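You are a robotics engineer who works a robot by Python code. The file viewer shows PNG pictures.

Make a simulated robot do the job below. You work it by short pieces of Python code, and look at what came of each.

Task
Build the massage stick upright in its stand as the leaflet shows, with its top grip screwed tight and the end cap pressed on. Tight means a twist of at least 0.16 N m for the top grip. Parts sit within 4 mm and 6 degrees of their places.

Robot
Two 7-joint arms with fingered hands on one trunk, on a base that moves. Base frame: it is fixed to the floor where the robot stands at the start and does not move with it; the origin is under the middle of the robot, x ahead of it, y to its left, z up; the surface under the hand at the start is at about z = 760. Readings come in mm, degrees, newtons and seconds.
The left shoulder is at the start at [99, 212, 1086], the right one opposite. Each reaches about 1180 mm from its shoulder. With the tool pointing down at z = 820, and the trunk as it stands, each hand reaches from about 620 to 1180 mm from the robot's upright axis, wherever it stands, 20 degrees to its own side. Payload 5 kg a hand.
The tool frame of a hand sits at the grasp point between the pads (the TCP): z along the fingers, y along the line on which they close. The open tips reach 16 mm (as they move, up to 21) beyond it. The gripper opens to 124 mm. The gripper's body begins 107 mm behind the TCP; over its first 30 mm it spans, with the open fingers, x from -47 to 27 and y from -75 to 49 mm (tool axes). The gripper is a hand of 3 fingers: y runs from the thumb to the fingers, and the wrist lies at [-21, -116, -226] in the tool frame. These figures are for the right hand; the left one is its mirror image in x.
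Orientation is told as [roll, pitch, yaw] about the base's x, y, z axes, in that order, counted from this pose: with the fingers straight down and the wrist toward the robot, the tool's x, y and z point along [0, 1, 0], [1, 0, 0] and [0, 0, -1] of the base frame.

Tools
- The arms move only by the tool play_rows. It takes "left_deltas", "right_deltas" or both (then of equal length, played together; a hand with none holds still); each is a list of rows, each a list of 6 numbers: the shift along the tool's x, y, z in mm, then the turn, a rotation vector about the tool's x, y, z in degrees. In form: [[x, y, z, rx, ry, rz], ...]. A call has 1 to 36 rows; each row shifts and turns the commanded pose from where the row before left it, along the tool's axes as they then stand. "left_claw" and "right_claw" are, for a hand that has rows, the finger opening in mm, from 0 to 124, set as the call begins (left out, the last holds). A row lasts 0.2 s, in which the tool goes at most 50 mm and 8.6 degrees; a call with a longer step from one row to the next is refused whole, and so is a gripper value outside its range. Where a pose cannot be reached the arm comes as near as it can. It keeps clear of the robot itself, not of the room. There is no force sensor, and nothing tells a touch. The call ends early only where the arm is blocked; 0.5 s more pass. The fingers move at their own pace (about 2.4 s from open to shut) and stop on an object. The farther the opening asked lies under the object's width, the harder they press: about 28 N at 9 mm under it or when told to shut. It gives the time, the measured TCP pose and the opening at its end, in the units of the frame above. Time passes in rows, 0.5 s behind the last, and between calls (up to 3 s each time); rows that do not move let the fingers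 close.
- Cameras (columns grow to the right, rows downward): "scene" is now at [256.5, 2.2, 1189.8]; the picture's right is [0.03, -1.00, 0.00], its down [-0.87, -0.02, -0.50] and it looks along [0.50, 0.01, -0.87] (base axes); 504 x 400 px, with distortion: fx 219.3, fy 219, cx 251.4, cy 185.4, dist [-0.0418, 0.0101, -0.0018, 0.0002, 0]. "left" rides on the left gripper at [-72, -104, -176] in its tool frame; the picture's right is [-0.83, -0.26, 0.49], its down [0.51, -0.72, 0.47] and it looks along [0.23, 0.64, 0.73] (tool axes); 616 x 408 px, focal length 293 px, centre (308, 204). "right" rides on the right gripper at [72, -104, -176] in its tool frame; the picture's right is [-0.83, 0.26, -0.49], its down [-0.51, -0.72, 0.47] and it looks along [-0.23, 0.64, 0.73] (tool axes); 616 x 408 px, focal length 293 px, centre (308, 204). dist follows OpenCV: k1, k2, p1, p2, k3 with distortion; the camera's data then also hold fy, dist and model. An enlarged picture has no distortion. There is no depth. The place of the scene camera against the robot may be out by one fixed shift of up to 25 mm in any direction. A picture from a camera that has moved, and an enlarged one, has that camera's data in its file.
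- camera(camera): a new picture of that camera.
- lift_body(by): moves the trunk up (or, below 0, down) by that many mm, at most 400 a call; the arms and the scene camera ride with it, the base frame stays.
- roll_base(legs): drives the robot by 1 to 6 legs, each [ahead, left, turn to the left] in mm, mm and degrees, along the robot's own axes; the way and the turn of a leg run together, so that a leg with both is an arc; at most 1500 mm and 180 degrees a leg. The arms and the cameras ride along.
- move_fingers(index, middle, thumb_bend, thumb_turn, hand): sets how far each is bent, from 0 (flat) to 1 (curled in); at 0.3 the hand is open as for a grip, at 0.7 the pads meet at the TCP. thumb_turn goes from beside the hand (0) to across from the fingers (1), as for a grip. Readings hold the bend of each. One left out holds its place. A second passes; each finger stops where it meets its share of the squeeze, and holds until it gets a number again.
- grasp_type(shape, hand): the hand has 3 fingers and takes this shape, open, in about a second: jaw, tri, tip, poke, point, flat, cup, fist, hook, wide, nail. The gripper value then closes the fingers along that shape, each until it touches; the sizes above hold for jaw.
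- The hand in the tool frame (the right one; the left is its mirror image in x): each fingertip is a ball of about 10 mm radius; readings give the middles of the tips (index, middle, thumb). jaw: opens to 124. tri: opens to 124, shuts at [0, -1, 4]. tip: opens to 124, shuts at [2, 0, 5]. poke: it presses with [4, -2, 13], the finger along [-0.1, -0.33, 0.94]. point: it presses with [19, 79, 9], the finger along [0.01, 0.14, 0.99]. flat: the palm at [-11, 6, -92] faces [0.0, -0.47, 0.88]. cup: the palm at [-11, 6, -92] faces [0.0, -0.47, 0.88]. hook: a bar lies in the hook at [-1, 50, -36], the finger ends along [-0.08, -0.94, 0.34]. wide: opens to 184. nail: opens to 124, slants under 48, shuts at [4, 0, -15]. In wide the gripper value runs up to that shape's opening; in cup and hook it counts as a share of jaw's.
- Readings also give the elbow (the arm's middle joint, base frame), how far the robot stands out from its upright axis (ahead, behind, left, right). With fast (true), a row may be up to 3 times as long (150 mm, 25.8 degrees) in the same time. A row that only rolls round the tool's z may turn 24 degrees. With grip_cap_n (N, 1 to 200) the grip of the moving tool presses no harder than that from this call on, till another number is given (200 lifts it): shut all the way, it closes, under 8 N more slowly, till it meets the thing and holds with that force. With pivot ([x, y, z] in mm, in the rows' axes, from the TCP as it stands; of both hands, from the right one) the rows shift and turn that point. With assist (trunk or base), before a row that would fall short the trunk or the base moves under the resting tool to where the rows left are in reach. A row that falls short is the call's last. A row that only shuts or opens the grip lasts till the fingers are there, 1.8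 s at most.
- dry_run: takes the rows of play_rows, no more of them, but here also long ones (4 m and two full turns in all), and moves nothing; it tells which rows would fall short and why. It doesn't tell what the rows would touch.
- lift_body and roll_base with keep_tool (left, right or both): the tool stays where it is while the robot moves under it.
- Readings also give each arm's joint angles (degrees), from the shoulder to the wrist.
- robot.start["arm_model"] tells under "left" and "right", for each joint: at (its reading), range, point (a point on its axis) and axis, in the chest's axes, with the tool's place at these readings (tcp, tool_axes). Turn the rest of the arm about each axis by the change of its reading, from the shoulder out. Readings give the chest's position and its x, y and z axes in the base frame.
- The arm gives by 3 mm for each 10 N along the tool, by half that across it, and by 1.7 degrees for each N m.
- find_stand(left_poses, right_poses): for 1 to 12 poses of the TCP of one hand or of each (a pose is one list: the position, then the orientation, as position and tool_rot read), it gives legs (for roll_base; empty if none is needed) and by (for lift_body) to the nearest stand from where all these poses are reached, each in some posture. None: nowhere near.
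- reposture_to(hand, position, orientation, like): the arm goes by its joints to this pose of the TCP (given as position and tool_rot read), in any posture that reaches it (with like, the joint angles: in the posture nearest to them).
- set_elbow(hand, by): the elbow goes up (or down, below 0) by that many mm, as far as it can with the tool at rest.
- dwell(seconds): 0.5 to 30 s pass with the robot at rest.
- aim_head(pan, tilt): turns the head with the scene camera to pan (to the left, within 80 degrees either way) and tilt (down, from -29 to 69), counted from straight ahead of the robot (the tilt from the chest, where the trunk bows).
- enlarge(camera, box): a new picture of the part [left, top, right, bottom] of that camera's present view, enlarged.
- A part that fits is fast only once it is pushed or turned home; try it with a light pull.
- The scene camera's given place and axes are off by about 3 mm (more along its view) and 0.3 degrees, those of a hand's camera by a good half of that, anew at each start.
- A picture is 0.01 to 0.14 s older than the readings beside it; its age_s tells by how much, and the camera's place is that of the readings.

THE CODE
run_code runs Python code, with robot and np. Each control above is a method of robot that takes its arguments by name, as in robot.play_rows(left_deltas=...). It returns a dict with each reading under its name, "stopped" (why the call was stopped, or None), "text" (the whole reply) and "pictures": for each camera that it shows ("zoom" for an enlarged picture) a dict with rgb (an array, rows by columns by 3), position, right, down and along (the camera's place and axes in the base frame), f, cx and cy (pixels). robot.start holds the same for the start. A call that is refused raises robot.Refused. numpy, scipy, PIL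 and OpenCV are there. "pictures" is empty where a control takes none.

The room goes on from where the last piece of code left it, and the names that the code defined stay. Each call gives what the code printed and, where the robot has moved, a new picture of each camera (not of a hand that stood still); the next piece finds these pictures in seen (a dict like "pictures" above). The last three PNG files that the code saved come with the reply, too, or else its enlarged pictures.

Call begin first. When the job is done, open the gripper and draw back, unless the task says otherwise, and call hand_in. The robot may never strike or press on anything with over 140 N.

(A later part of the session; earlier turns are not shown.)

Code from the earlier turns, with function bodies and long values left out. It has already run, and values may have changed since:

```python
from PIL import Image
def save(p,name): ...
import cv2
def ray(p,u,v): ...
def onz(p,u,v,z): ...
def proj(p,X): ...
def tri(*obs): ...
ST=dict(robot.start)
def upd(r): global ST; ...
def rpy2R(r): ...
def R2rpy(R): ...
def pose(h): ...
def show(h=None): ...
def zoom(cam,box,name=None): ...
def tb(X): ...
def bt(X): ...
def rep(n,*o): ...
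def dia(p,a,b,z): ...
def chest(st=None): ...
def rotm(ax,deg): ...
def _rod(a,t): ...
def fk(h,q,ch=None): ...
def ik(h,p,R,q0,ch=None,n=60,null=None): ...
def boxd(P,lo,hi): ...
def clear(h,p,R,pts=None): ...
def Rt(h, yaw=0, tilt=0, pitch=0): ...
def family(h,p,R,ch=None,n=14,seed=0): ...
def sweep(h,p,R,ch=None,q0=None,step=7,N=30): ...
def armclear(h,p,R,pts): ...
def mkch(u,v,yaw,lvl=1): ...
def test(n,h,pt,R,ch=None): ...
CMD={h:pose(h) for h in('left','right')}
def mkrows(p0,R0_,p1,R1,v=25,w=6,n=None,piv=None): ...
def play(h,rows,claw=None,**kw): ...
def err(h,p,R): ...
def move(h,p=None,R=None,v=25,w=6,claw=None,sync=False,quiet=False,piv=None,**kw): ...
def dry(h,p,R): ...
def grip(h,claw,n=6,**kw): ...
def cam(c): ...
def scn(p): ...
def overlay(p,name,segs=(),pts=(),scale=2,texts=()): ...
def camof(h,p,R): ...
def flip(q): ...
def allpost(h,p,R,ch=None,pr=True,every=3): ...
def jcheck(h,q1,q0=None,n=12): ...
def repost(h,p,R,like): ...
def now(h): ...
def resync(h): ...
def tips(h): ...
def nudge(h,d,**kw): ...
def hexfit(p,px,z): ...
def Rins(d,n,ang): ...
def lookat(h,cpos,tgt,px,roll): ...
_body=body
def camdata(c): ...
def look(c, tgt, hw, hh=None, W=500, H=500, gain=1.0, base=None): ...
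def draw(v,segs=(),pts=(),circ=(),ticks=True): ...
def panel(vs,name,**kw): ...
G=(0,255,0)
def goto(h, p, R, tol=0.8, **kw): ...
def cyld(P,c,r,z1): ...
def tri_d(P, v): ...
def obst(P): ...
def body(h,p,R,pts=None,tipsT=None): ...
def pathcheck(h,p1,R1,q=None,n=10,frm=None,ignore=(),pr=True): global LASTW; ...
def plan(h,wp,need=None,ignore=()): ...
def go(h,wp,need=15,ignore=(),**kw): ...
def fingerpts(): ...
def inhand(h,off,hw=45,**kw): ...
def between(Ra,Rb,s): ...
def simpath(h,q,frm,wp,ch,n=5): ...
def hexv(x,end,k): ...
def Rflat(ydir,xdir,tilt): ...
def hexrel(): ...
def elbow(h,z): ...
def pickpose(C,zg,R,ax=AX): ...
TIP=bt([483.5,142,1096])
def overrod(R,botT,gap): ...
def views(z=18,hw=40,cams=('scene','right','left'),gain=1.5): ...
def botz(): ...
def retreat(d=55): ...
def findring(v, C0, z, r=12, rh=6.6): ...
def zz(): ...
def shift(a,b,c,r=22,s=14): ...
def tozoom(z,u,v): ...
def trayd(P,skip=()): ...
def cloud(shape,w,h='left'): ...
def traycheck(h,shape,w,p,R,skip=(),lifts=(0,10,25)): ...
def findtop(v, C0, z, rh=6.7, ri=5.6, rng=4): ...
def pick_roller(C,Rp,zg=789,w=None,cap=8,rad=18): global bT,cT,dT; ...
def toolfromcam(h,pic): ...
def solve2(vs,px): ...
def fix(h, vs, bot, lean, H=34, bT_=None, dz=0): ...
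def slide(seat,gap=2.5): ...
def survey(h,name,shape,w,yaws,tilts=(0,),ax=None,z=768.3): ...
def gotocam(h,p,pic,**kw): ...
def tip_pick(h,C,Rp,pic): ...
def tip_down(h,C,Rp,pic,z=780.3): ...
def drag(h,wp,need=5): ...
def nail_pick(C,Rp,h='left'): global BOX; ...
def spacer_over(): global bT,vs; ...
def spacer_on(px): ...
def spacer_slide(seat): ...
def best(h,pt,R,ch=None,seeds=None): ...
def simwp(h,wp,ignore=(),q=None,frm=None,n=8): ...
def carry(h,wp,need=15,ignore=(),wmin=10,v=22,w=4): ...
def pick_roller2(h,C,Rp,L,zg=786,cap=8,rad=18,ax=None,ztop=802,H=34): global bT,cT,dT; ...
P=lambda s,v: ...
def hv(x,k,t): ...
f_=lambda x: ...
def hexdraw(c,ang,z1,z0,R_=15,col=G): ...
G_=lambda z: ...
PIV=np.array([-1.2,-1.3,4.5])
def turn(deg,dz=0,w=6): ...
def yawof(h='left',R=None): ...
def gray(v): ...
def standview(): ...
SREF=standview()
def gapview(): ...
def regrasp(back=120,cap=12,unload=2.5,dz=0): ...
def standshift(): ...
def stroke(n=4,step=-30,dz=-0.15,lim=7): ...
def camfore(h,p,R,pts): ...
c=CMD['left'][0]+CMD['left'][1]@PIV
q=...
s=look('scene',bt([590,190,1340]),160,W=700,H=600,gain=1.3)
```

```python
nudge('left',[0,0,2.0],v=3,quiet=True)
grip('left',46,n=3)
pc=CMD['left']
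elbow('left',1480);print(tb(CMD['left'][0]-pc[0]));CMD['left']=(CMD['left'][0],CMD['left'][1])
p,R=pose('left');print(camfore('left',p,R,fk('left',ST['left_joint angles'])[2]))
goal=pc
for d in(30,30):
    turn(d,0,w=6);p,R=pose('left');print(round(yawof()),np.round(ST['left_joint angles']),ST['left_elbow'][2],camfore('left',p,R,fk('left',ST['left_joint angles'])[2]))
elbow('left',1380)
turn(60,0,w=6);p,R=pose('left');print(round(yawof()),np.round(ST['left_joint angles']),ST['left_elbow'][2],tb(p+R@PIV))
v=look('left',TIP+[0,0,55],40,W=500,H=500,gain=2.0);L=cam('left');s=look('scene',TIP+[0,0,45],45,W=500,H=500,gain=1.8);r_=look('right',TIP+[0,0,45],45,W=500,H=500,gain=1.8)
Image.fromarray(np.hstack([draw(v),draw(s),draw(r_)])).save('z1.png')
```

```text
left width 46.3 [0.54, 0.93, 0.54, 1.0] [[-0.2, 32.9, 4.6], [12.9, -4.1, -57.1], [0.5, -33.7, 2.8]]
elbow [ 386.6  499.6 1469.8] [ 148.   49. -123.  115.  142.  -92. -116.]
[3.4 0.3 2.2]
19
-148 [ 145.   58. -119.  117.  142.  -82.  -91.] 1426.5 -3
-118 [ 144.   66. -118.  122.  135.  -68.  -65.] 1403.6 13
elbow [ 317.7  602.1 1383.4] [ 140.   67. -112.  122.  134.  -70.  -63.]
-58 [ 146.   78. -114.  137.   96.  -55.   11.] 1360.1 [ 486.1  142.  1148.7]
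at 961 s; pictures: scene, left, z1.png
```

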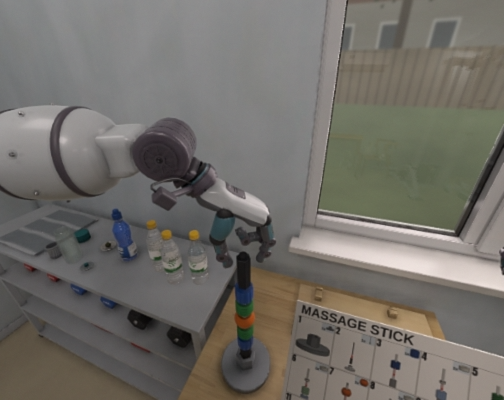

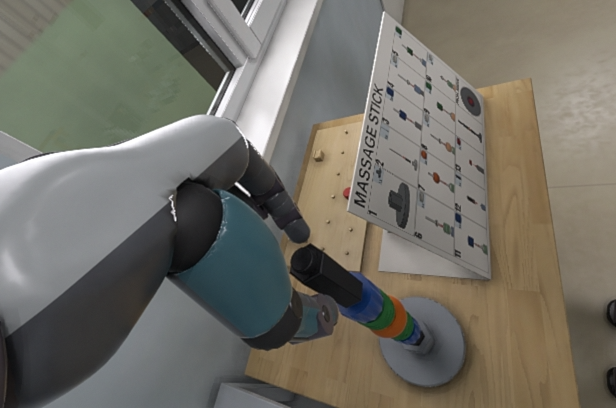

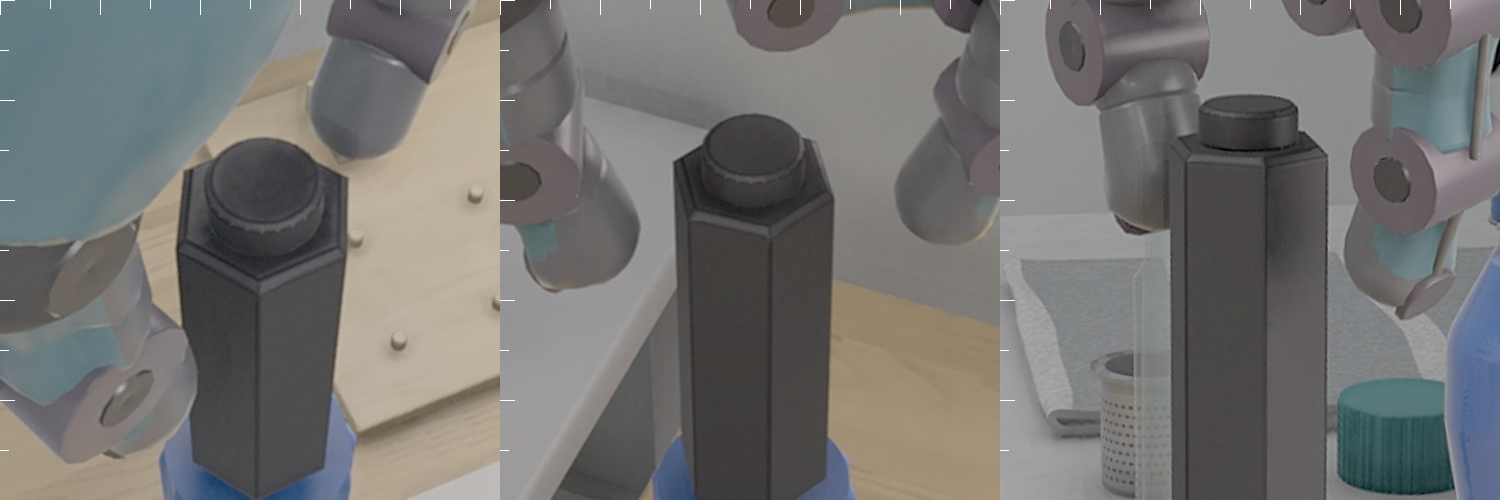

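```python
move('left',CMD['left'][0]-s['right']*1.7-[0,0,2.0],v=3,quiet=True)
turn(5,0)
def close_(cap=12,push=1.5):
    play('left',[[0]*6]*4,0,grip_cap_n=cap);play('left',[[0]*6]*1)
    t=ST['left_fingertips'];print(' close',ST['left_width'],t[0],t[2],end='')
    if push: nudge('left',[0,0,-push],v=3,quiet=True)
def open_(push=1.5):
    if push: nudge('left',[0,0,push],v=3,quiet=True)
    play('left',[[0]*6]*3,42)
def cycle(n):
    ims=[]
    for i in range(n):
        close_()
        ok=stroke(2,-30,-0.13)
        if not ok: return False
        open_();turn(60,0,w=8)
    return True
ims=[gapview()]
for j in range(2):
    ok=cycle(3);ims.append(gapview())
    if not ok:break
Image.fromarray(np.hstack(ims)).save('z1.png');print(np.round(ST['left_joint angles']),ST['left_elbow'])
```

```text
close 20.7 [-1.9, 18.3, 4.7] [0.1, -23.7, 2.9]stroke ok [[-0.7, -0.2], [-0.5, 0.7]] w 21.1 z 1149.5 1149.4399999999998
 close 22.5 [-1.9, 18.2, 5.0] [0.7, -23.0, 2.8]stroke ok [[-0.9, -0.6], [-0.2, -0.9]] w 22.2 z 1148.0 1149.1799999999996
 close 22.3 [-2.1, 18.8, 5.0] [-0.3, -22.2, 2.6]stroke ok [[-0.5, -0.7], [0.3, 0.0]] w 21.6 z 1146.7 1148.9199999999994
 close 21.1 [-1.7, 16.6, 4.6] [-0.1, -23.1, 2.9]stroke ok [[-0.9, 0.2], [-0.4, 0.4]] w 21.5 z 1150.1 1148.6599999999992
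 close 21.9 [-1.8, 17.2, 5.2] [-0.3, -23.6, 2.8]stroke ok [[-0.5, -0.0], [-0.4, 0.2]] w 21.5 z 1150.2 1148.399999999999
 close 21.9 [-2.2, 19.1, 5.1] [0.0, -21.6, 2.4]stroke ok [[-2.2, 0.3], [-1.5, 1.1]] w 22.1 z 1149.2 1148.1399999999987
[ 149.   78. -114.  138.   94.  -57.   17.] [139.0, 673.8, 1353.1]
at 1028 s; pictures: scene, left, z1.png
```

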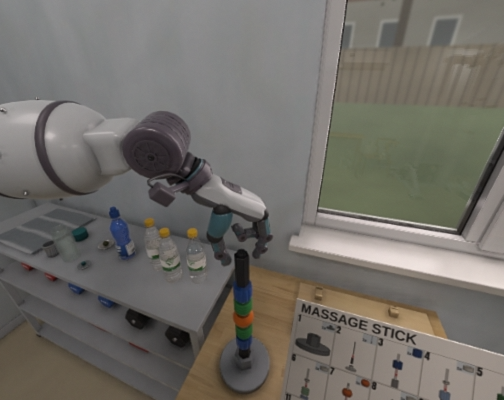

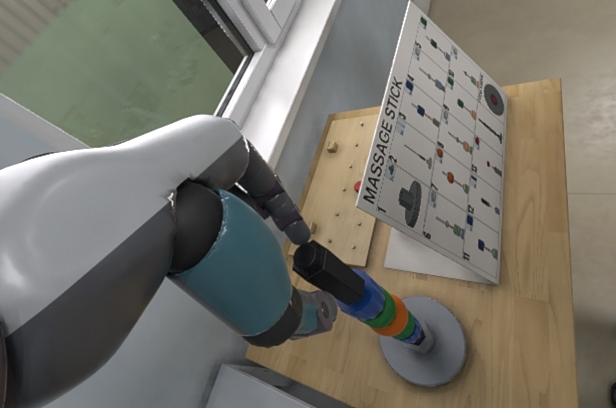

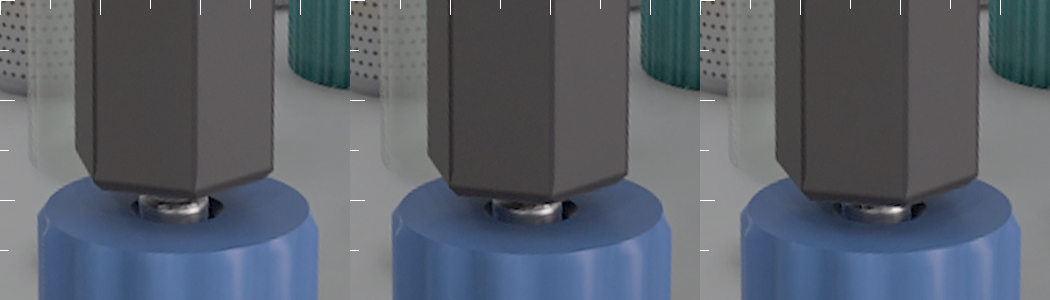

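```python
def cycle(n):
    for i in range(n):
        close_()
        ok=stroke(3,-20,-0.083)
        if not ok: return False
        open_();turn(60,0,w=8)
    return True
ims=[gapview()]
for j in range(3):
    ok=cycle(3);ims.append(gapview())
    if not ok:break
Image.fromarray(np.hstack(ims)).save('z1.png');print(np.round(ST['left_joint angles']),ST['left_elbow'])
```

```text
close 20.5 [-2.4, 19.1, 4.6] [0.2, -21.9, 3.0]stroke ok [[-0.2, 0.0], [0.4, 0.3]] w 20.3 z 1149.7 1147.8909999999985
 close 18.4 [-1.5, 16.7, 6.1] [0.5, -24.1, 2.7]stroke ok [[0.4, -1.2], [0.8, -1.8]] w 17.5 z 1147.3 1147.6419999999982
 close 20.7 [-1.5, 19.0, 4.7] [0.0, -22.1, 3.7]stroke ok [[0.8, 0.9], [0.6, -1.0]] w 8.3 z 1148.6 1147.392999999998
 close 21.4 [-2.0, 20.8, 5.5] [-0.3, -21.5, 4.3]stroke ok [[2.2, 0.8], [2.2, -0.8]] w 21.6 z 1149.7 1147.1439999999977
 close 21.6 [-1.6, 20.5, 5.4] [0.6, -20.5, 2.9]!! short None (array([7.6, 2. , 1.9]), array([-0.8,  0.2,  0. ])) ["left joints allow a turn about the tool's z of: [140.0, -80.0]"]
Traceback (most recent call last):
  File "code217", line 5, in cycle
    ok=stroke(3,-20,-0.083)
  File "code211", line 6, in stroke
    turn(step,dz)
    ~~~~^^^^^^^^^
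  File "code209", line 6, in turn
    move('left',c-Rn@PIV+[0,0,dz],Rn,w=w,piv=PIV,quiet=True)
    ~~~~^^^^^^^^^^^^^^^^^^^^^^^^^^^^^^^^^^^^^^^^^^^^^^^^^^^^
  File "code17", line 31, in move
    CMD[h]=pose(h);print('!! short',r['stopped'],e,[l for l in r['text'].split('\n') if not l.startswith(('left_','right_','chest','head','robot x','stands','trunk','time'))]);raise RuntimeError('move fell short')
                                                                                                                                                                                ^^^^^^^^^^^^^^^^^^^^^^^^^^^^^^^^^^^^^
RuntimeError: move fell short
at 1083 s; pictures: scene, left, 1601_zoom.png, 1610_zoom.png, 1613_zoom.png
```

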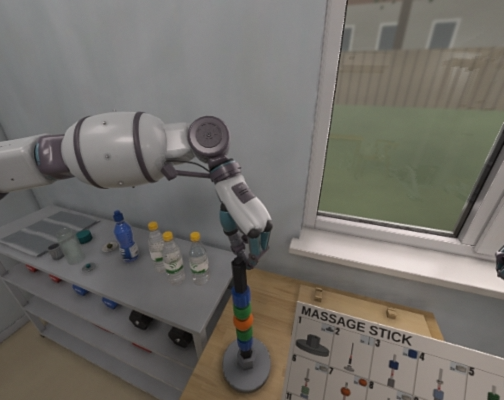

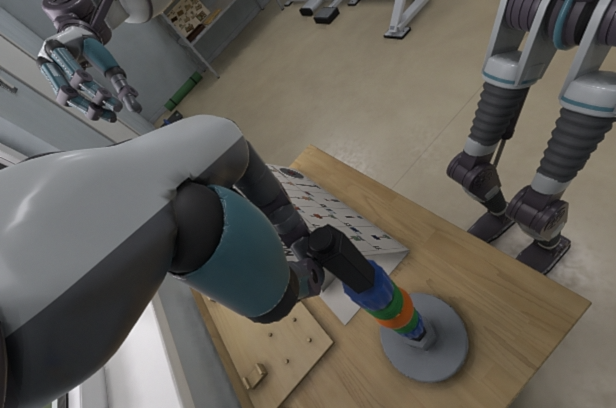

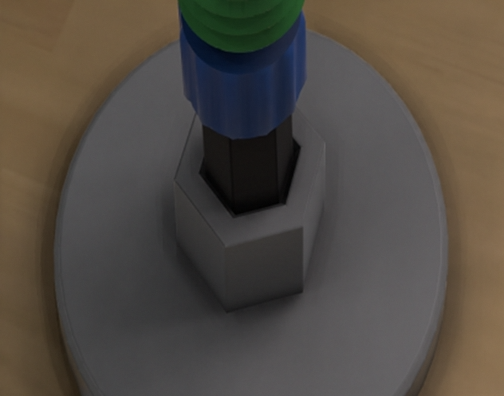

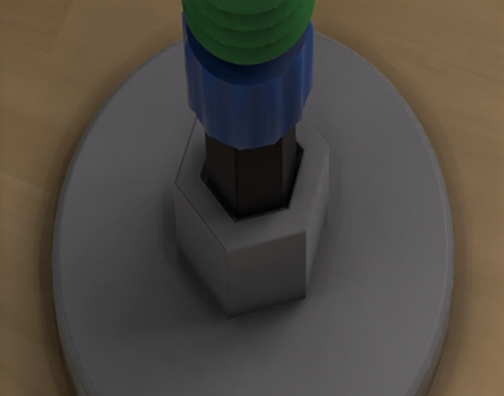

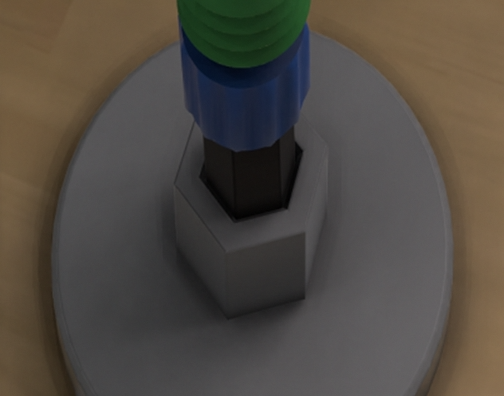

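```python
show();print(ST['left_fingertips']);print(tips('left'))
vs=[look('scene',TIP+[0,0,30],70,gain=1.8),look('right',TIP+[0,0,30],70,gain=1.8),look('left',TIP+[0,0,45],55,gain=1.8)]
panel(vs,'z1.png',segs=[(TIP-[0,0,50],TIP+[0,0,120],G)])
vs=[look('scene',bt([483,142,790]),95,gain=1.5),look('right',TIP-[0,0,130],220,gain=1.5),look('left',bt([483,142,790]),95,gain=1.5)]
panel(vs,'z2.png',segs=[(TIP-[0,0,330],TIP+[0,0,120],G)],circ=[(bt([483,142,778]),68,G)])
```

```text
left [466.2, 216.0, 1148.8] [-0.5, -0.3, -104.4] w 14.0 q [122.6, 69.7, -95.1, 121.3, 127.9, -71.5, -57.0] el [213.0, 649.1, 1343.3]
right [568.5, -219.1, 1199.8] [19.4, -36.5, 61.1] w 20.5 q [82.5, 75.5, -58.6, 111.3, -31.0, 47.5, 128.8] el [161.4, -666.2, 1250.8]
t 1083.0 stopped None base [-30.5, 1.9, 0.0] chest [1.9, 0.1, 1312.0] [0.9364, 0.0002, -0.3511]
[[-3.4, 11.1, 3.1], [11.8, -2.8, -71.0], [-0.7, -6.8, 0.9]]
[[ 486.   134.1 1145.8]
 [ 506.2  141.  1219.7]
 [ 495.5  149.5 1147.9]]
at 1083 s; pictures: z1.png, z2.png
```

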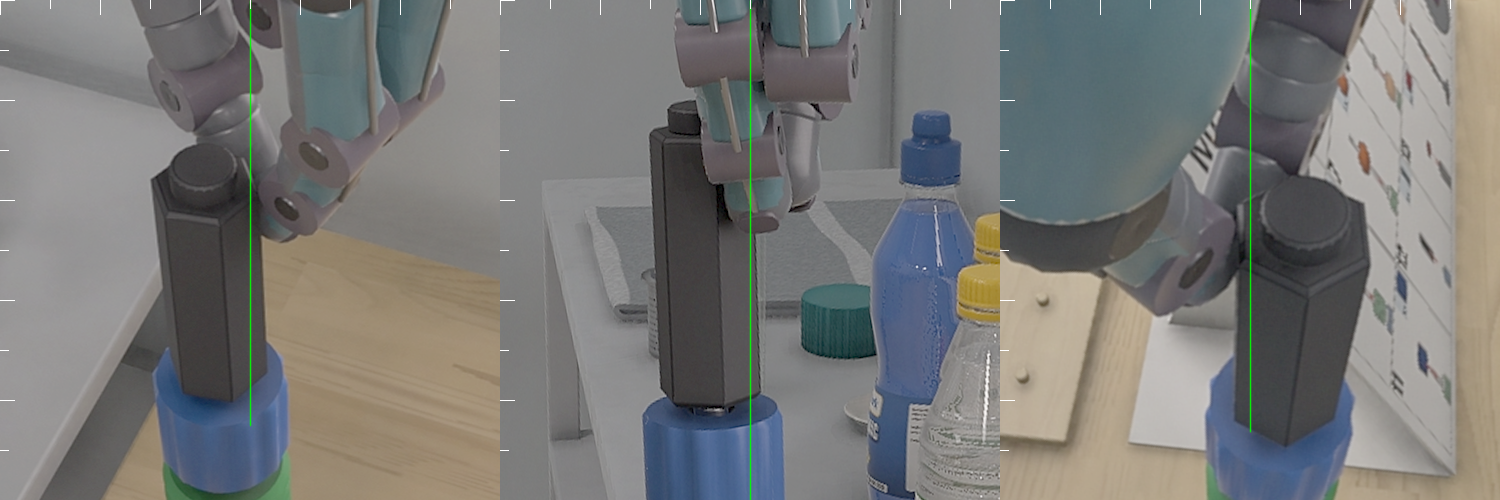

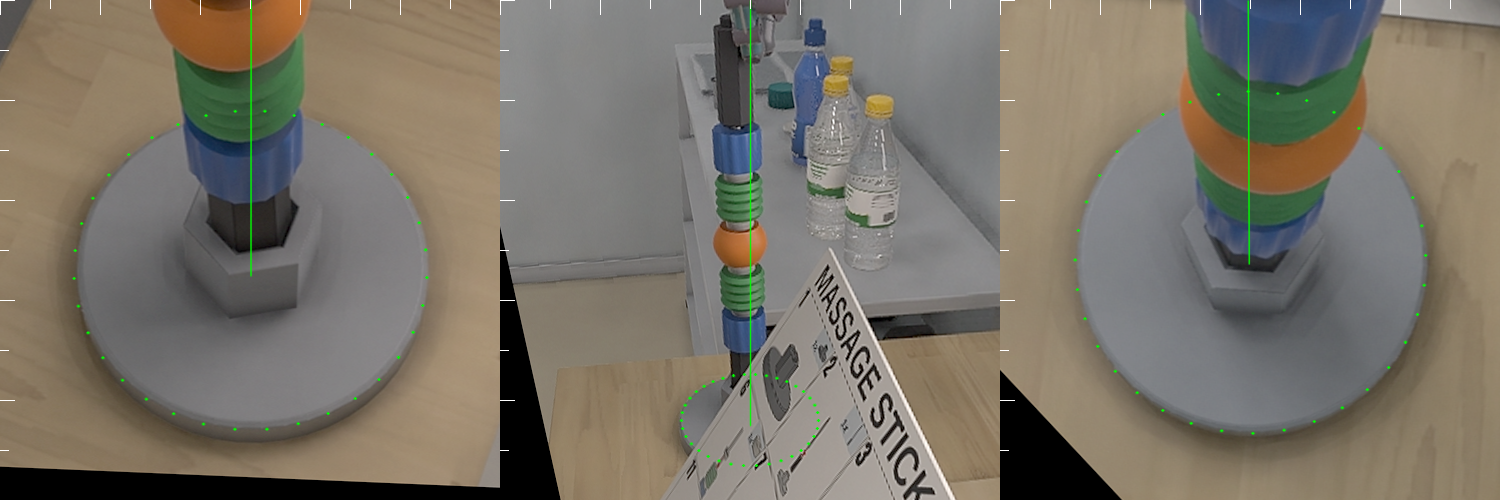

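```python
p,R=CMD['left'];move('left',p+R[:,0]*14,v=2.5)
grip('left',46,n=4);show('left')
vs=[look('scene',TIP+[0,0,30],70,gain=1.8),look('right',TIP+[0,0,30],70,gain=1.8),look('left',TIP+[0,0,45],55,gain=1.8)]
panel(vs,'z1.png',segs=[(TIP-[0,0,50],TIP+[0,0,120],G)])
print(standshift())
```

```text
left tab [ 504.1  139.5 1148.8] err [-2.6  1.6  0.1] [ 0.   0.1 -0. ] w 0.1 q [122.  68. -95. 120. 128. -72. -57.] el [ 321.  600. 1346.]
left width 42.6 [0.54, 0.93, 0.56, 1.0] [[-1.5, 32.5, 4.8], [13.2, -3.7, -57.5], [-0.3, -33.6, 4.3]]
left [477.1, 214.2, 1148.9] [-0.6, -0.3, -104.4] w 42.6 q [122.1, 68.3, -94.8, 119.6, 127.8, -71.7, -57.1] el [227.0, 641.7, 1346.5]
t 1086.8 stopped None base [-30.5, 2.0, 0.0] chest [1.5, 0.0, 1313.3] [0.9366, 0.0, -0.3503]
[[ 0.9 -0.1]
 [ 1.3 -1.1]]
at 1087 s; pictures: scene, left, z1.png
```

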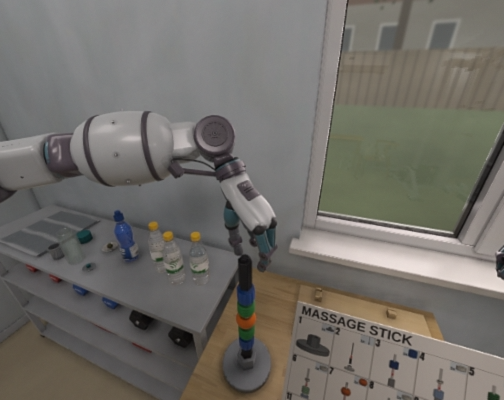

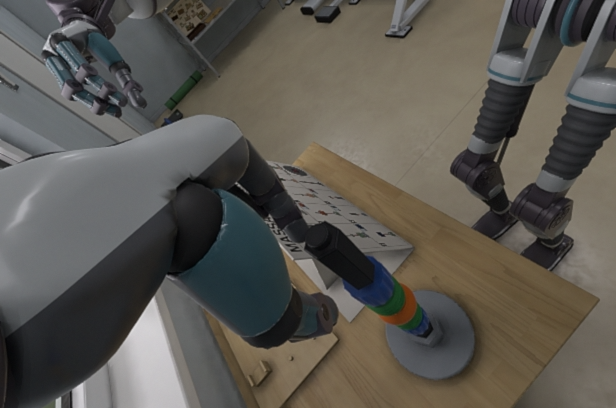

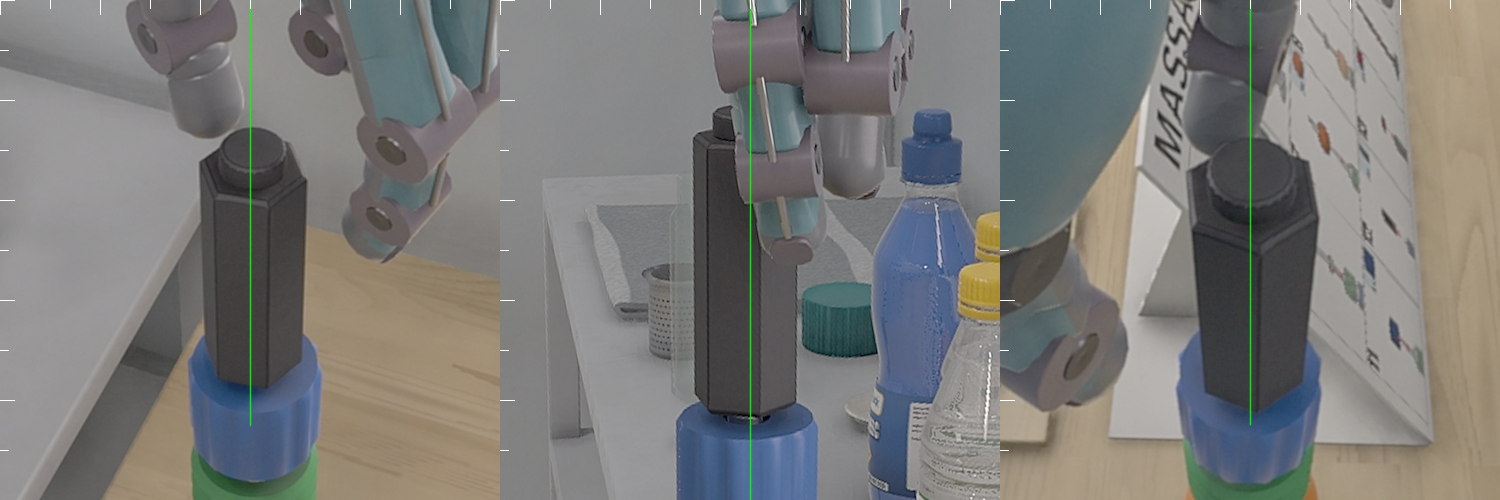

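```python
nudge('left',[0,0,45],v=10,quiet=True)
upd(robot.grasp_type(shape='tri',hand='left'));grip('left',48,n=3,grip_cap_n=12);resync('left')
PIV=np.array([0,0.3,4.5]);Rr_=Rt('left',-58,0)
GC=bt([483.5,142,0])
move('left',GC+[0,0,1190]-Rr_@PIV,Rr_,v=8,w=6)
vs=[look('scene',TIP+[0,0,55],55,gain=1.8),look('right',TIP+[0,0,55],55,gain=1.8),look('left',TIP+[0,0,55],55,gain=1.8)]
panel(vs,'z1.png',segs=[(TIP-[0,0,50],TIP+[0,0,120],G)])
Image.fromarray(gapview()).save('z2.png')
```

```text
left width 47.6 [0.55, 0.55, 0.54, 1.0] [[-11.1, 33.4, 5.3], [11.7, 32.6, 4.5], [-0.4, -34.6, 2.8]]
left tab [ 484.8  141.9 1196.8] err [ 1.5 -0.1  2.3] [-0.4 -0.1 -0. ] w 48.0 q [132.  78. -93. 136.  99. -62.  11.] el [ 243.  647. 1345.]
at 1094 s; pictures: scene, right, left, z1.png, z2.png
```

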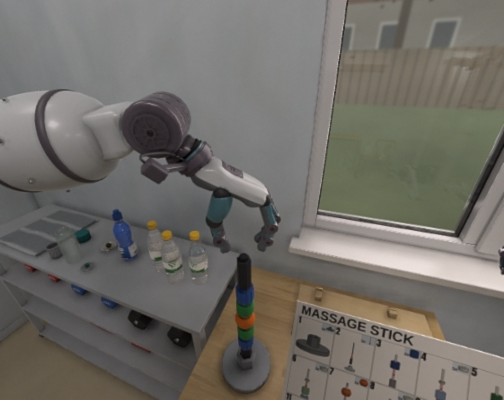

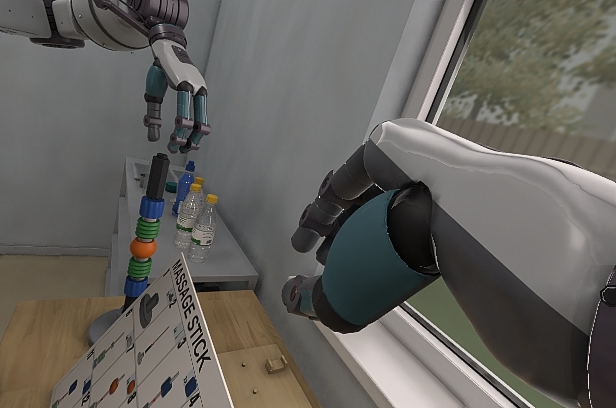

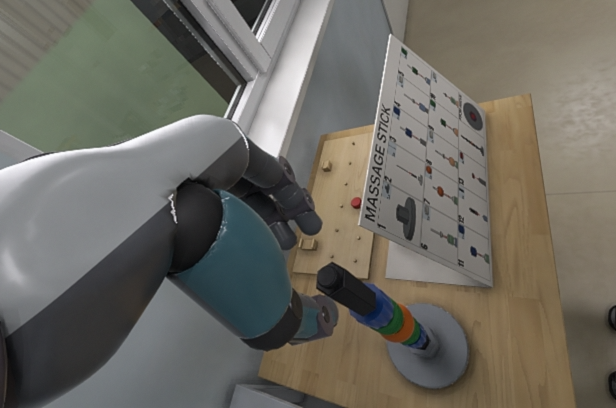

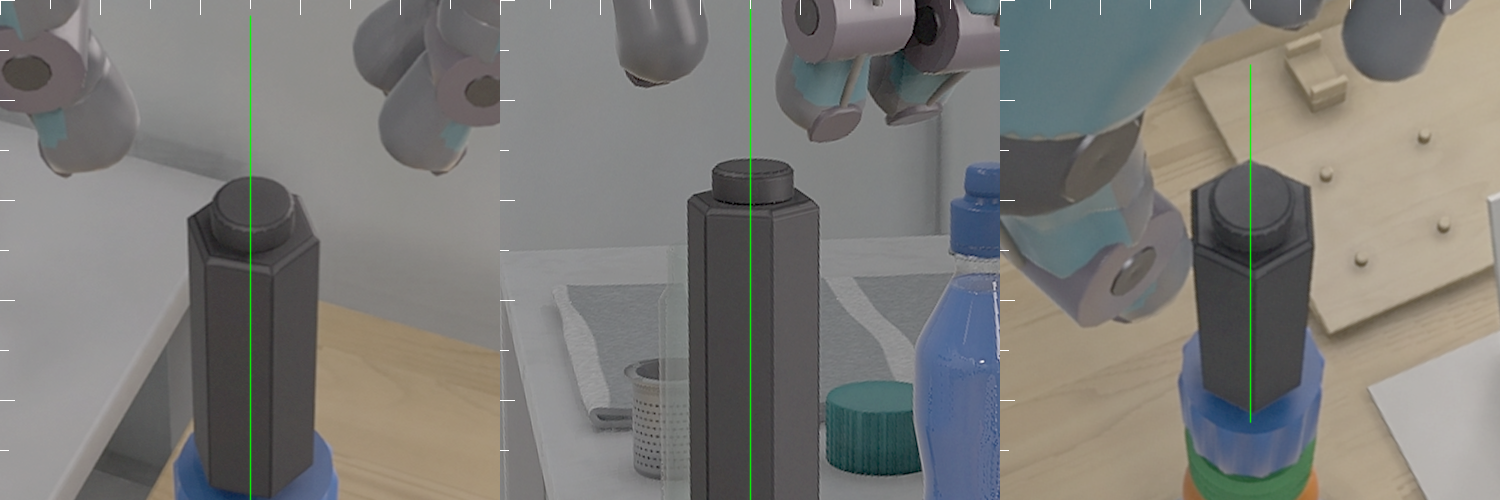

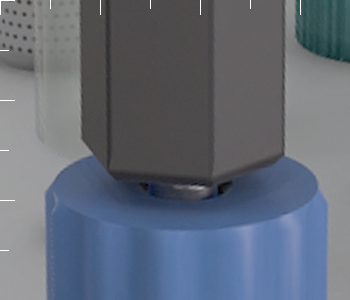

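```python
rep('stub',(vs[0],254,203),(vs[1],253,166),(vs[2],252,198))
v=look('right',TIP+[0,0,-14],26,W=1000,H=700,gain=2.0);Image.fromarray(draw(v)).save('z1.png');print(v['along'],v['scale'])
```

```text
stub [ 456.8  212.3 1169. ] tab [ 483.6  140.7 1169. ] [2.6, 1.2, 1.6]
[-0.   0.9 -0.3] 19.23076923076923
at 1094 s; pictures: z1.png
```

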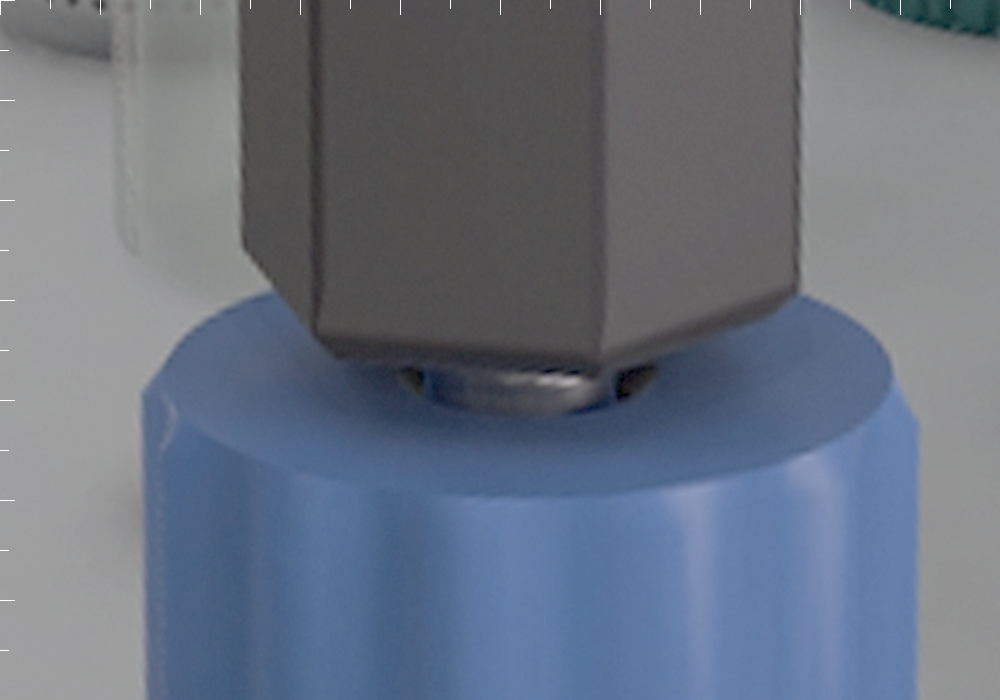

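```python
L=cam('left');p_,R_=toolfromcam('left',L);S_=onz(vs[2],252,198,1169);print(R_.T@(S_-p_))
move('left',CMD['left'][0]+(S_*[1,1,0]+[0,0,1146]-(p_+R_@(PIV+[-0.8,1.8,0]))),v=8)
def hv3(): return np.vstack([draw(look('right',TIP+[0,0,5],28,W=300,H=330,gain=2.0)),draw(look('scene',TIP+[0,0,55],40,W=300,H=300,gain=1.8))])
ims=[hv3()]
close_(cap=12,push=0);ims.append(hv3());print(ST['left_fingertips'])
for k in range(3):
    turn(-20,-0.1);ims.append(hv3());print(standshift().round(1).tolist(),ST['left_width'],ST['left_fingertips'],ST['chest position'])
    if np.abs(standshift()).max()>7:break
Image.fromarray(np.hstack(ims)).save('z1.png')
```

```text
[-1.   1.  29.3]
left tab [ 484.   143.  1145.6] err [ 1.4  0.3 -1. ] [-0.5  0.3 -0.1] w 48.0 q [127.  80. -94. 138.  94. -59.  11.] el [ 244.  646. 1326.]
 close 21.9 [-13.2, 18.6, 4.7] [-0.8, -22.2, 3.0][[-13.2, 18.6, 4.7], [11.5, 18.0, 4.2], [-0.8, -22.2, 3.0]]
[[-0.2, 0.3], [-0.0, -0.2]] 19.0 [[-13.0, 19.2, 4.7], [13.0, 16.5, 4.7], [-0.6, -21.2, 2.7]] [5.7, 0.5, 1300.4]
[[-0.2, 0.0], [0.3, 0.4]] 19.3 [[-13.0, 19.2, 4.7], [13.0, 16.5, 4.7], [-0.6, -21.2, 2.7]] [6.9, 0.1, 1297.6]
[[-1.1, -0.1], [-0.4, 0.4]] 20.4 [[-11.6, 18.6, 5.0], [13.0, 16.5, 4.7], [-0.6, -21.2, 2.7]] [6.8, 0.4, 1297.8]
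at 1102 s; pictures: scene, right, left, z1.png
```

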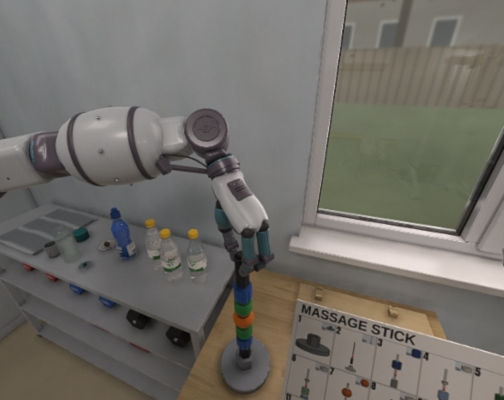

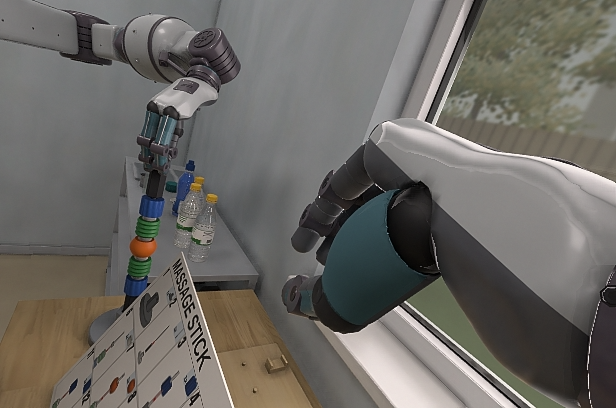

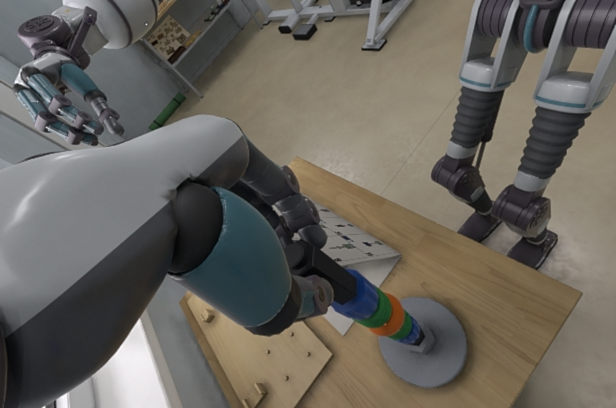

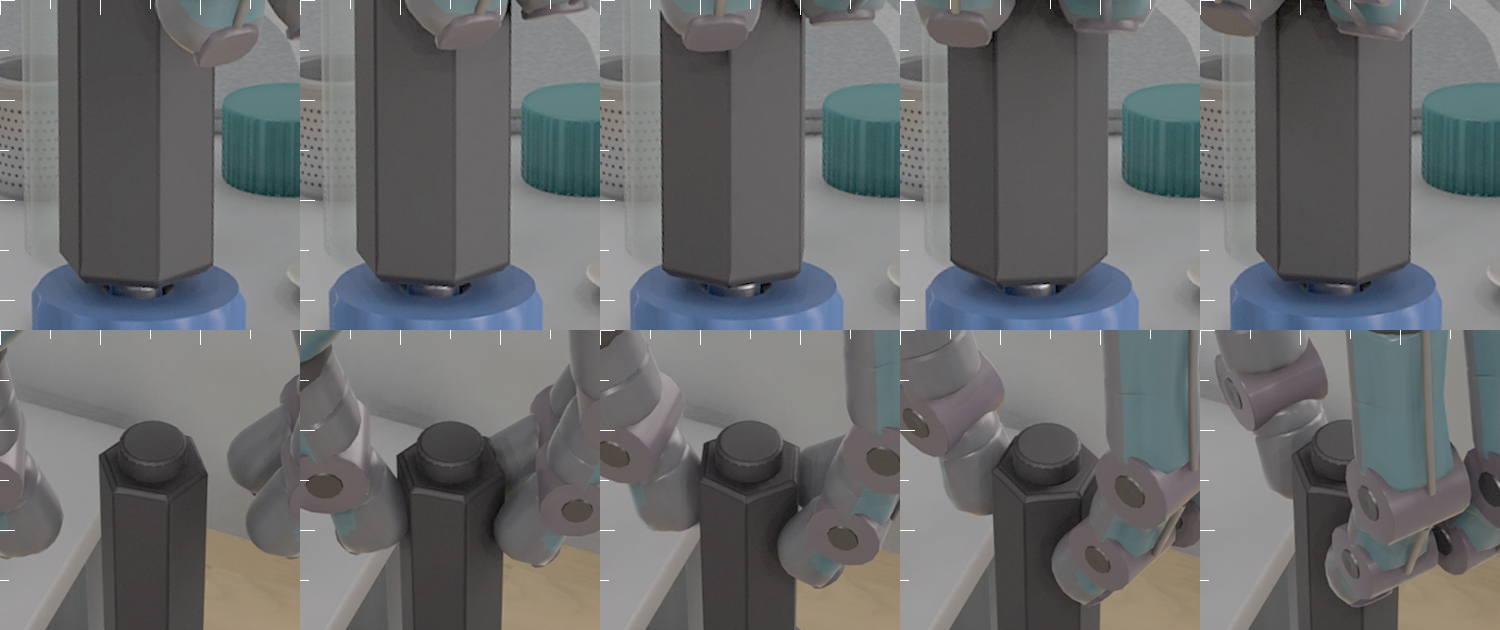

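```python
def hexang(c='right',z=6,ctr=None,Rr=15.0):
    tgt=(TIP+[0,0,z]) if ctr is None else ctr
    v=look(c,tgt,30,W=600,H=120,gain=2.0);g=gray(v).mean(0);d=np.abs(np.gradient(cv2.GaussianBlur(g[None],(0,0),1.5)[0]));d=np.sqrt(d)
    D=np.linalg.norm((tgt-v['position'])[:2]);best_=(-1,)
    for xc in np.arange(-8,8,.2):
        for th in np.arange(0,60,1.):
            a=np.radians(th+60*np.arange(-2,2));a=np.r_[a,np.radians(th+120)]
            a=a[np.abs(a)<np.radians(120)];x=(xc+Rr*np.sin(a))*D/(D-Rr*np.cos(a))
            xs=np.sort(x);vis=np.abs(a)<np.radians(60)
            e=np.r_[xs[0],xs[-1],x[vis]]
            s=np.interp(300+e*v['scale'],np.arange(600),d).sum()
            if s>best_[0]:best_=(s,th,xc)
    az=np.degrees(np.arctan2(*tb(-v['along'])[[1,0]]))
    return round((az+best_[1])%60,1),round(best_[2],1)
print(hexang(),hexang('scene',z=20))
def cycle3(n,cap=12,steps=3):
    for i in range(n):
        play('left',[[0]*6]*3,46);turn(60,0,w=8)
        play('left',[[0]*6]*4,0,grip_cap_n=cap);play('left',[[0]*6]*1)
        a0=hexang()[0];out=[]
        for k in range(steps):
            turn(-60/steps,-0.25/steps);a1=hexang()[0];da=(a0-a1+20)%60-20;a0=a1;s=np.abs(standshift()).max();out.append((round(da),round(s,1)))
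            if s>7 or da<60/steps*0.6 or ST['left_width']<14: print('STOP',out,ST['left_width'],ST['left_fingertips']);return False
        print(out,ST['left_width'],ST['left_fingertips'],ST['chest position'][2])
    return True
ims=[gapview()]
for j in range(2):
    ok=cycle3(3);ims.append(gapview())
    if not ok:break
Image.fromarray(np.hstack(ims)).save('z1.png')
```

```text
(np.float64(38.9), np.float64(-3.2)) (np.float64(24.6), np.float64(1.2))
[(18, np.float64(1.2)), (20, np.float64(1.0)), (21, np.float64(1.1))] 19.9 [[-12.5, 19.2, 4.8], [13.2, 18.9, 5.3], [-0.4, -20.9, 2.4]] 1295.6
[(21, np.float64(1.0)), (16, np.float64(0.6)), (21, np.float64(1.4))] 20.0 [[-12.3, 18.5, 4.8], [11.6, 18.0, 5.2], [-0.4, -21.3, 2.6]] 1294.7
[(20, np.float64(0.2)), (20, np.float64(0.7)), (19, np.float64(0.6))] 19.6 [[-13.8, 17.8, 3.3], [12.9, 18.7, 4.8], [-0.2, -21.9, 3.3]] 1302.2
[(20, np.float64(0.8)), (20, np.float64(0.4)), (20, np.float64(0.9))] 18.1 [[-13.1, 17.9, 5.3], [11.7, 18.2, 5.1], [-0.1, -20.8, 4.1]] 1298.3
[(20, np.float64(1.3)), (19, np.float64(1.0)), (21, np.float64(1.8))] 16.7 [[-13.1, 15.3, 4.7], [12.1, 17.9, 5.0], [-0.3, -22.2, 3.7]] 1295.6
[(19, np.float64(0.9)), (22, np.float64(0.5)), (18, np.float64(0.4))] 18.4 [[-11.6, 19.2, 4.7], [12.2, 19.3, 5.4], [-0.1, -19.8, 3.3]] 1303.2
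at 1165 s; pictures: scene, z1.png
```

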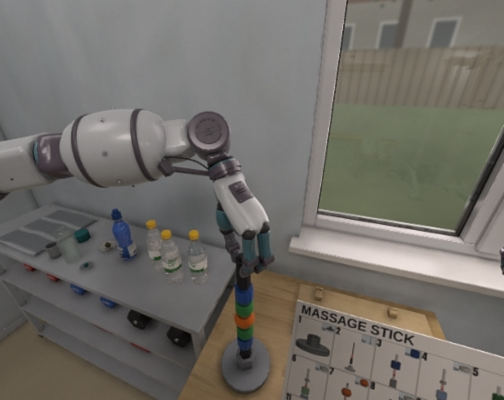

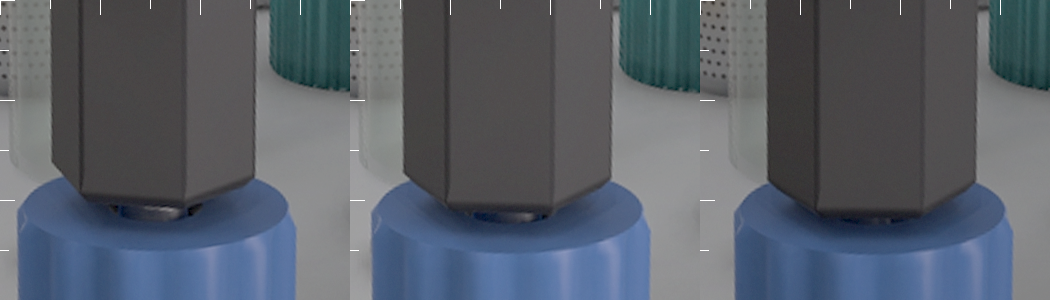

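```python
ims=[gapview()]
for j in range(3):
    ok=cycle3(3,steps=4);ims.append(gapview())
    if not ok:break
Image.fromarray(np.hstack(ims)).save('z1.png');Image.fromarray(np.hstack([draw(SREF),draw(standview())])).save('z2.png')
```

```text
STOP [(5, np.float64(0.9))] 20.9 [[-11.8, 19.1, 5.0], [12.0, 18.1, 3.4], [-2.7, -21.3, 3.0]]
at 1172 s; pictures: scene, left, z1.png, z2.png
```

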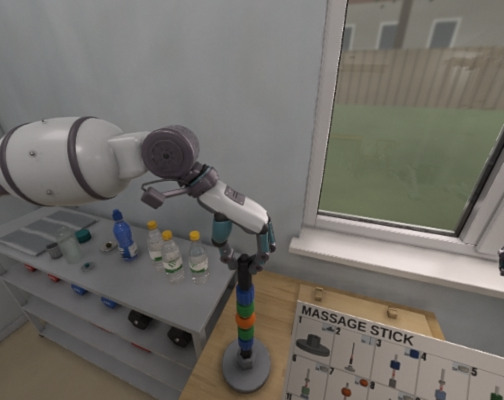

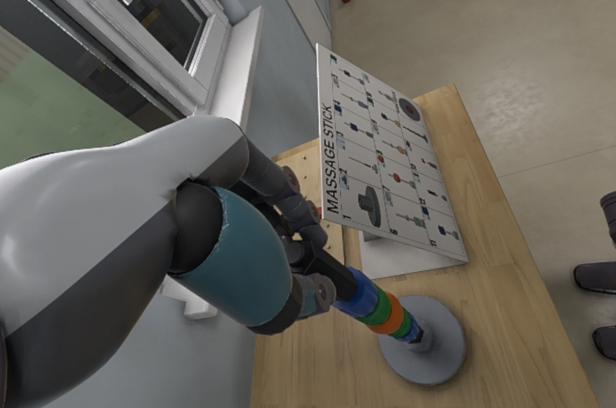

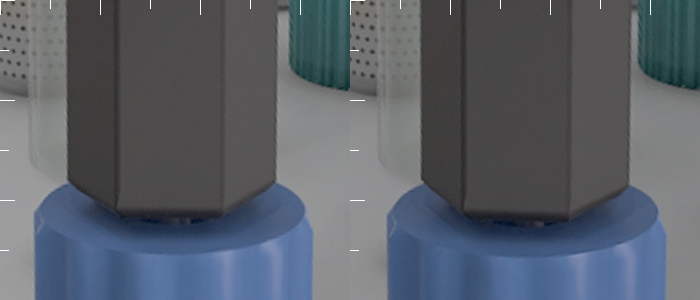

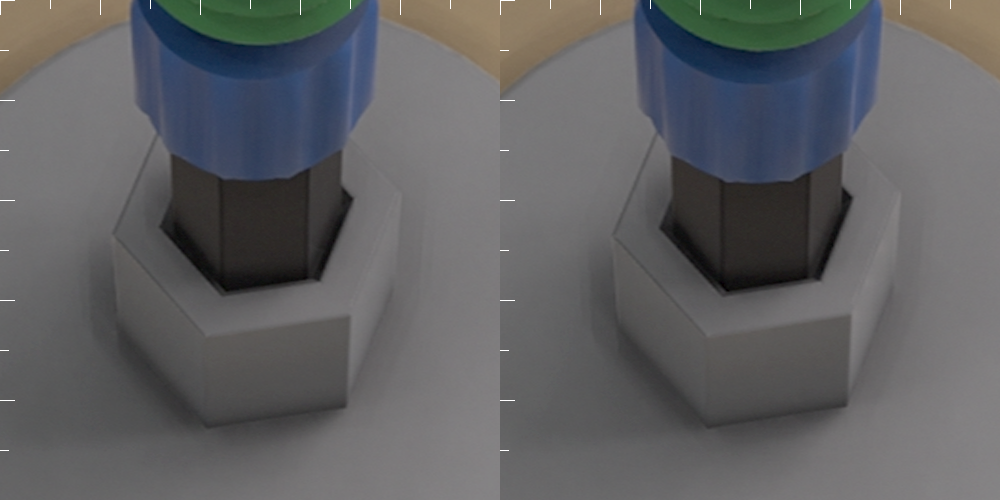

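```python
ims=[hv3()];print(hexang(),yawof())
for k in range(4):
    turn(-8,0);s=np.abs(standshift()).max();print(round(yawof()),hexang(),round(s,1),ST['left_width'],ST['left_fingertips'],ST['chest position'][2]);ims.append(hv3())
    if s>10:break
Image.fromarray(np.hstack(ims)).save('z1.png')
```

```text
(np.float64(48.0), np.float64(0.0)) -72.79999999999998
-81 (np.float64(43.0), np.float64(-0.4)) 1.0 20.8 [[-11.8, 19.1, 5.0], [12.0, 18.1, 3.4], [-2.7, -21.3, 3.0]] 1307.4
-89 (np.float64(41.0), np.float64(-1.6)) 0.2 18.9 [[-11.8, 19.1, 5.0], [12.1, 16.0, 3.8], [3.3, -18.6, 3.1]] 1304.1
-97 (np.float64(41.0), np.float64(-2.8)) 0.5 20.1 [[-11.5, 19.8, 5.5], [11.4, 15.0, 3.3], [0.8, -18.3, 2.5]] 1304.3
-105 (np.float64(39.0), np.float64(-2.6)) 0.7 20.8 [[-12.9, 19.4, 4.8], [12.1, 15.3, 2.9], [-1.0, -19.5, 2.9]] 1304.2
at 1176 s; pictures: scene, left, z1.png
```

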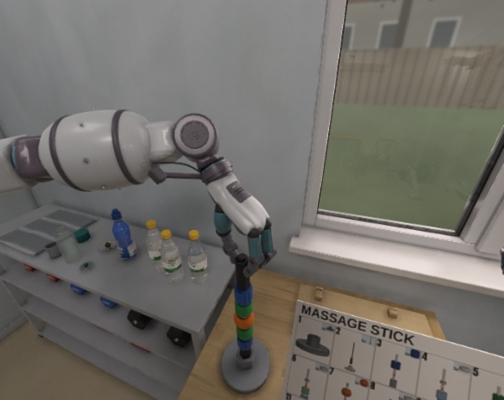

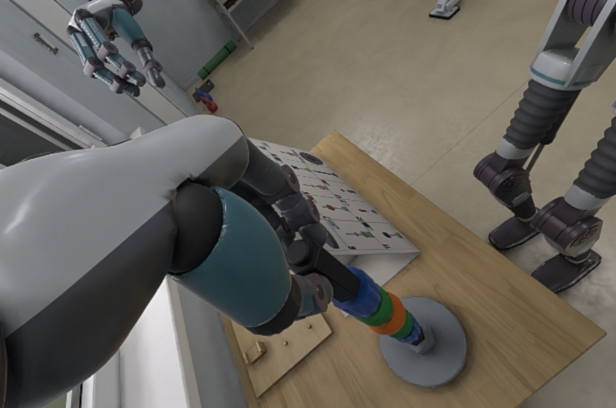

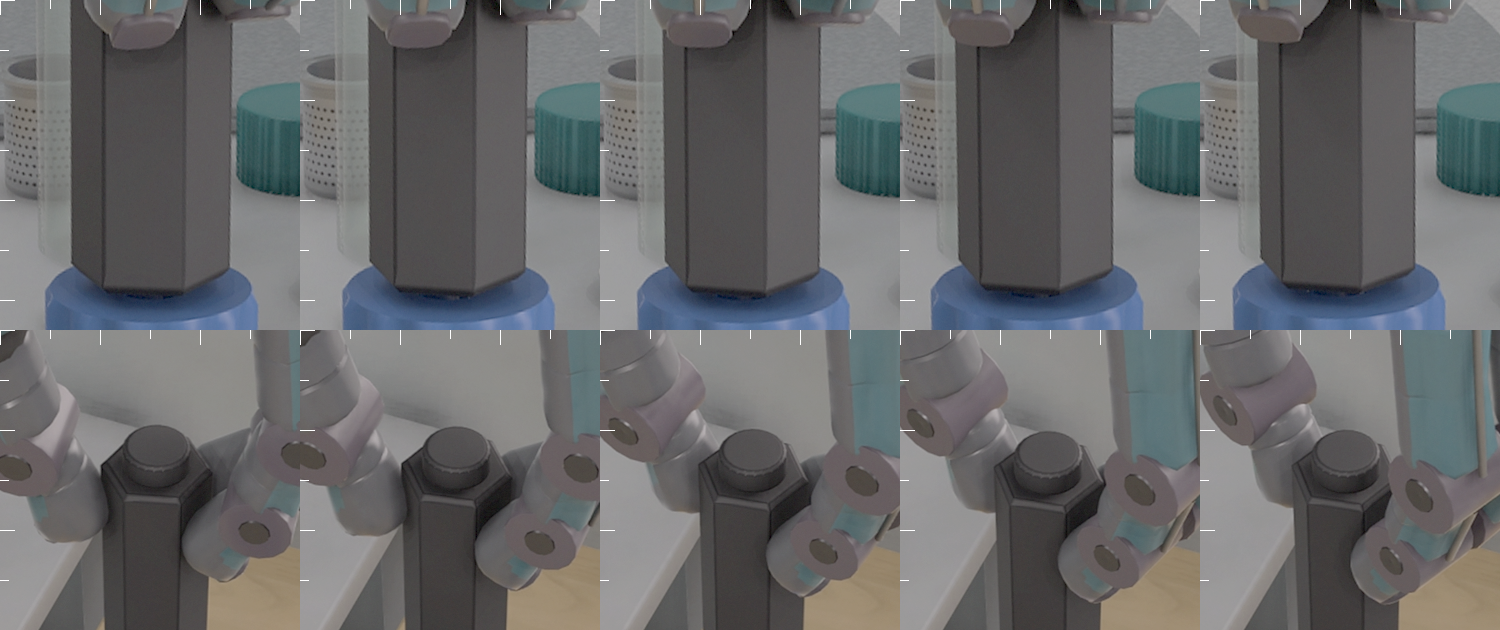

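```python
def tighten(cap,back=None,steps=6,step=8,y0=-58):
    play('left',[[0]*6]*3,46);a_open=hexang()
    turn(y0-yawof(R=CMD['left'][1]),0,w=8)
    play('left',[[0]*6]*4,0,grip_cap_n=cap);play('left',[[0]*6]*2)
    print('open',a_open,'closed',hexang(),ST['left_width'],ST['left_fingertips'])
    for k in range(steps):
        turn(-step,0,w=4);s=np.abs(standshift()).max();print(round(yawof()),[float(x) for x in hexang()],round(s,1),ST['left_width'],ST['left_fingertips'],ST['chest position'][2])
        if s>10 or ST['left_width']<14:print('STOP');break
tighten(20)
Image.fromarray(np.hstack([hv3(),np.vstack([gapview()[:,25:325],np.zeros((330,300,3),'uint8')])])).save('z1.png')
```

```text
open (np.float64(40.0), np.float64(-0.4)) closed (np.float64(41.0), np.float64(0.0)) 16.7 [[-13.2, 17.5, 4.8], [11.6, 17.2, 5.3], [0.7, -20.8, 4.0]]
-66 [40.0, -1.0] 1.4 15.6 [[-13.3, 16.6, 5.1], [13.3, 16.3, 5.5], [-1.9, -21.3, 4.7]] 1307.0
-74 [39.8, -2.0] 1.1 16.9 [[-12.3, 17.3, 5.9], [12.5, 16.1, 4.6], [-3.9, -20.3, 2.8]] 1304.8
-82 [38.0, -0.8] 1.1 16.6 [[-13.8, 17.9, 5.1], [12.9, 15.8, 4.3], [-7.6, -19.7, 2.7]] 1304.9
-90 [32.0, -1.0] 0.4 16.9 [[-13.8, 17.9, 5.1], [12.9, 15.8, 4.3], [-7.6, -19.7, 2.7]] 1304.9
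-98 [28.0, -0.8] 0.9 16.2 [[-13.8, 17.9, 5.1], [12.9, 15.8, 4.3], [-7.6, -19.7, 2.7]] 1305.0
-105 [28.0, -0.6] 0.3 16.2 [[-13.0, 18.3, 6.4], [13.3, 14.4, 3.9], [-9.0, -20.1, 2.6]] 1302.7
at 1188 s; pictures: scene, left, z1.png
```

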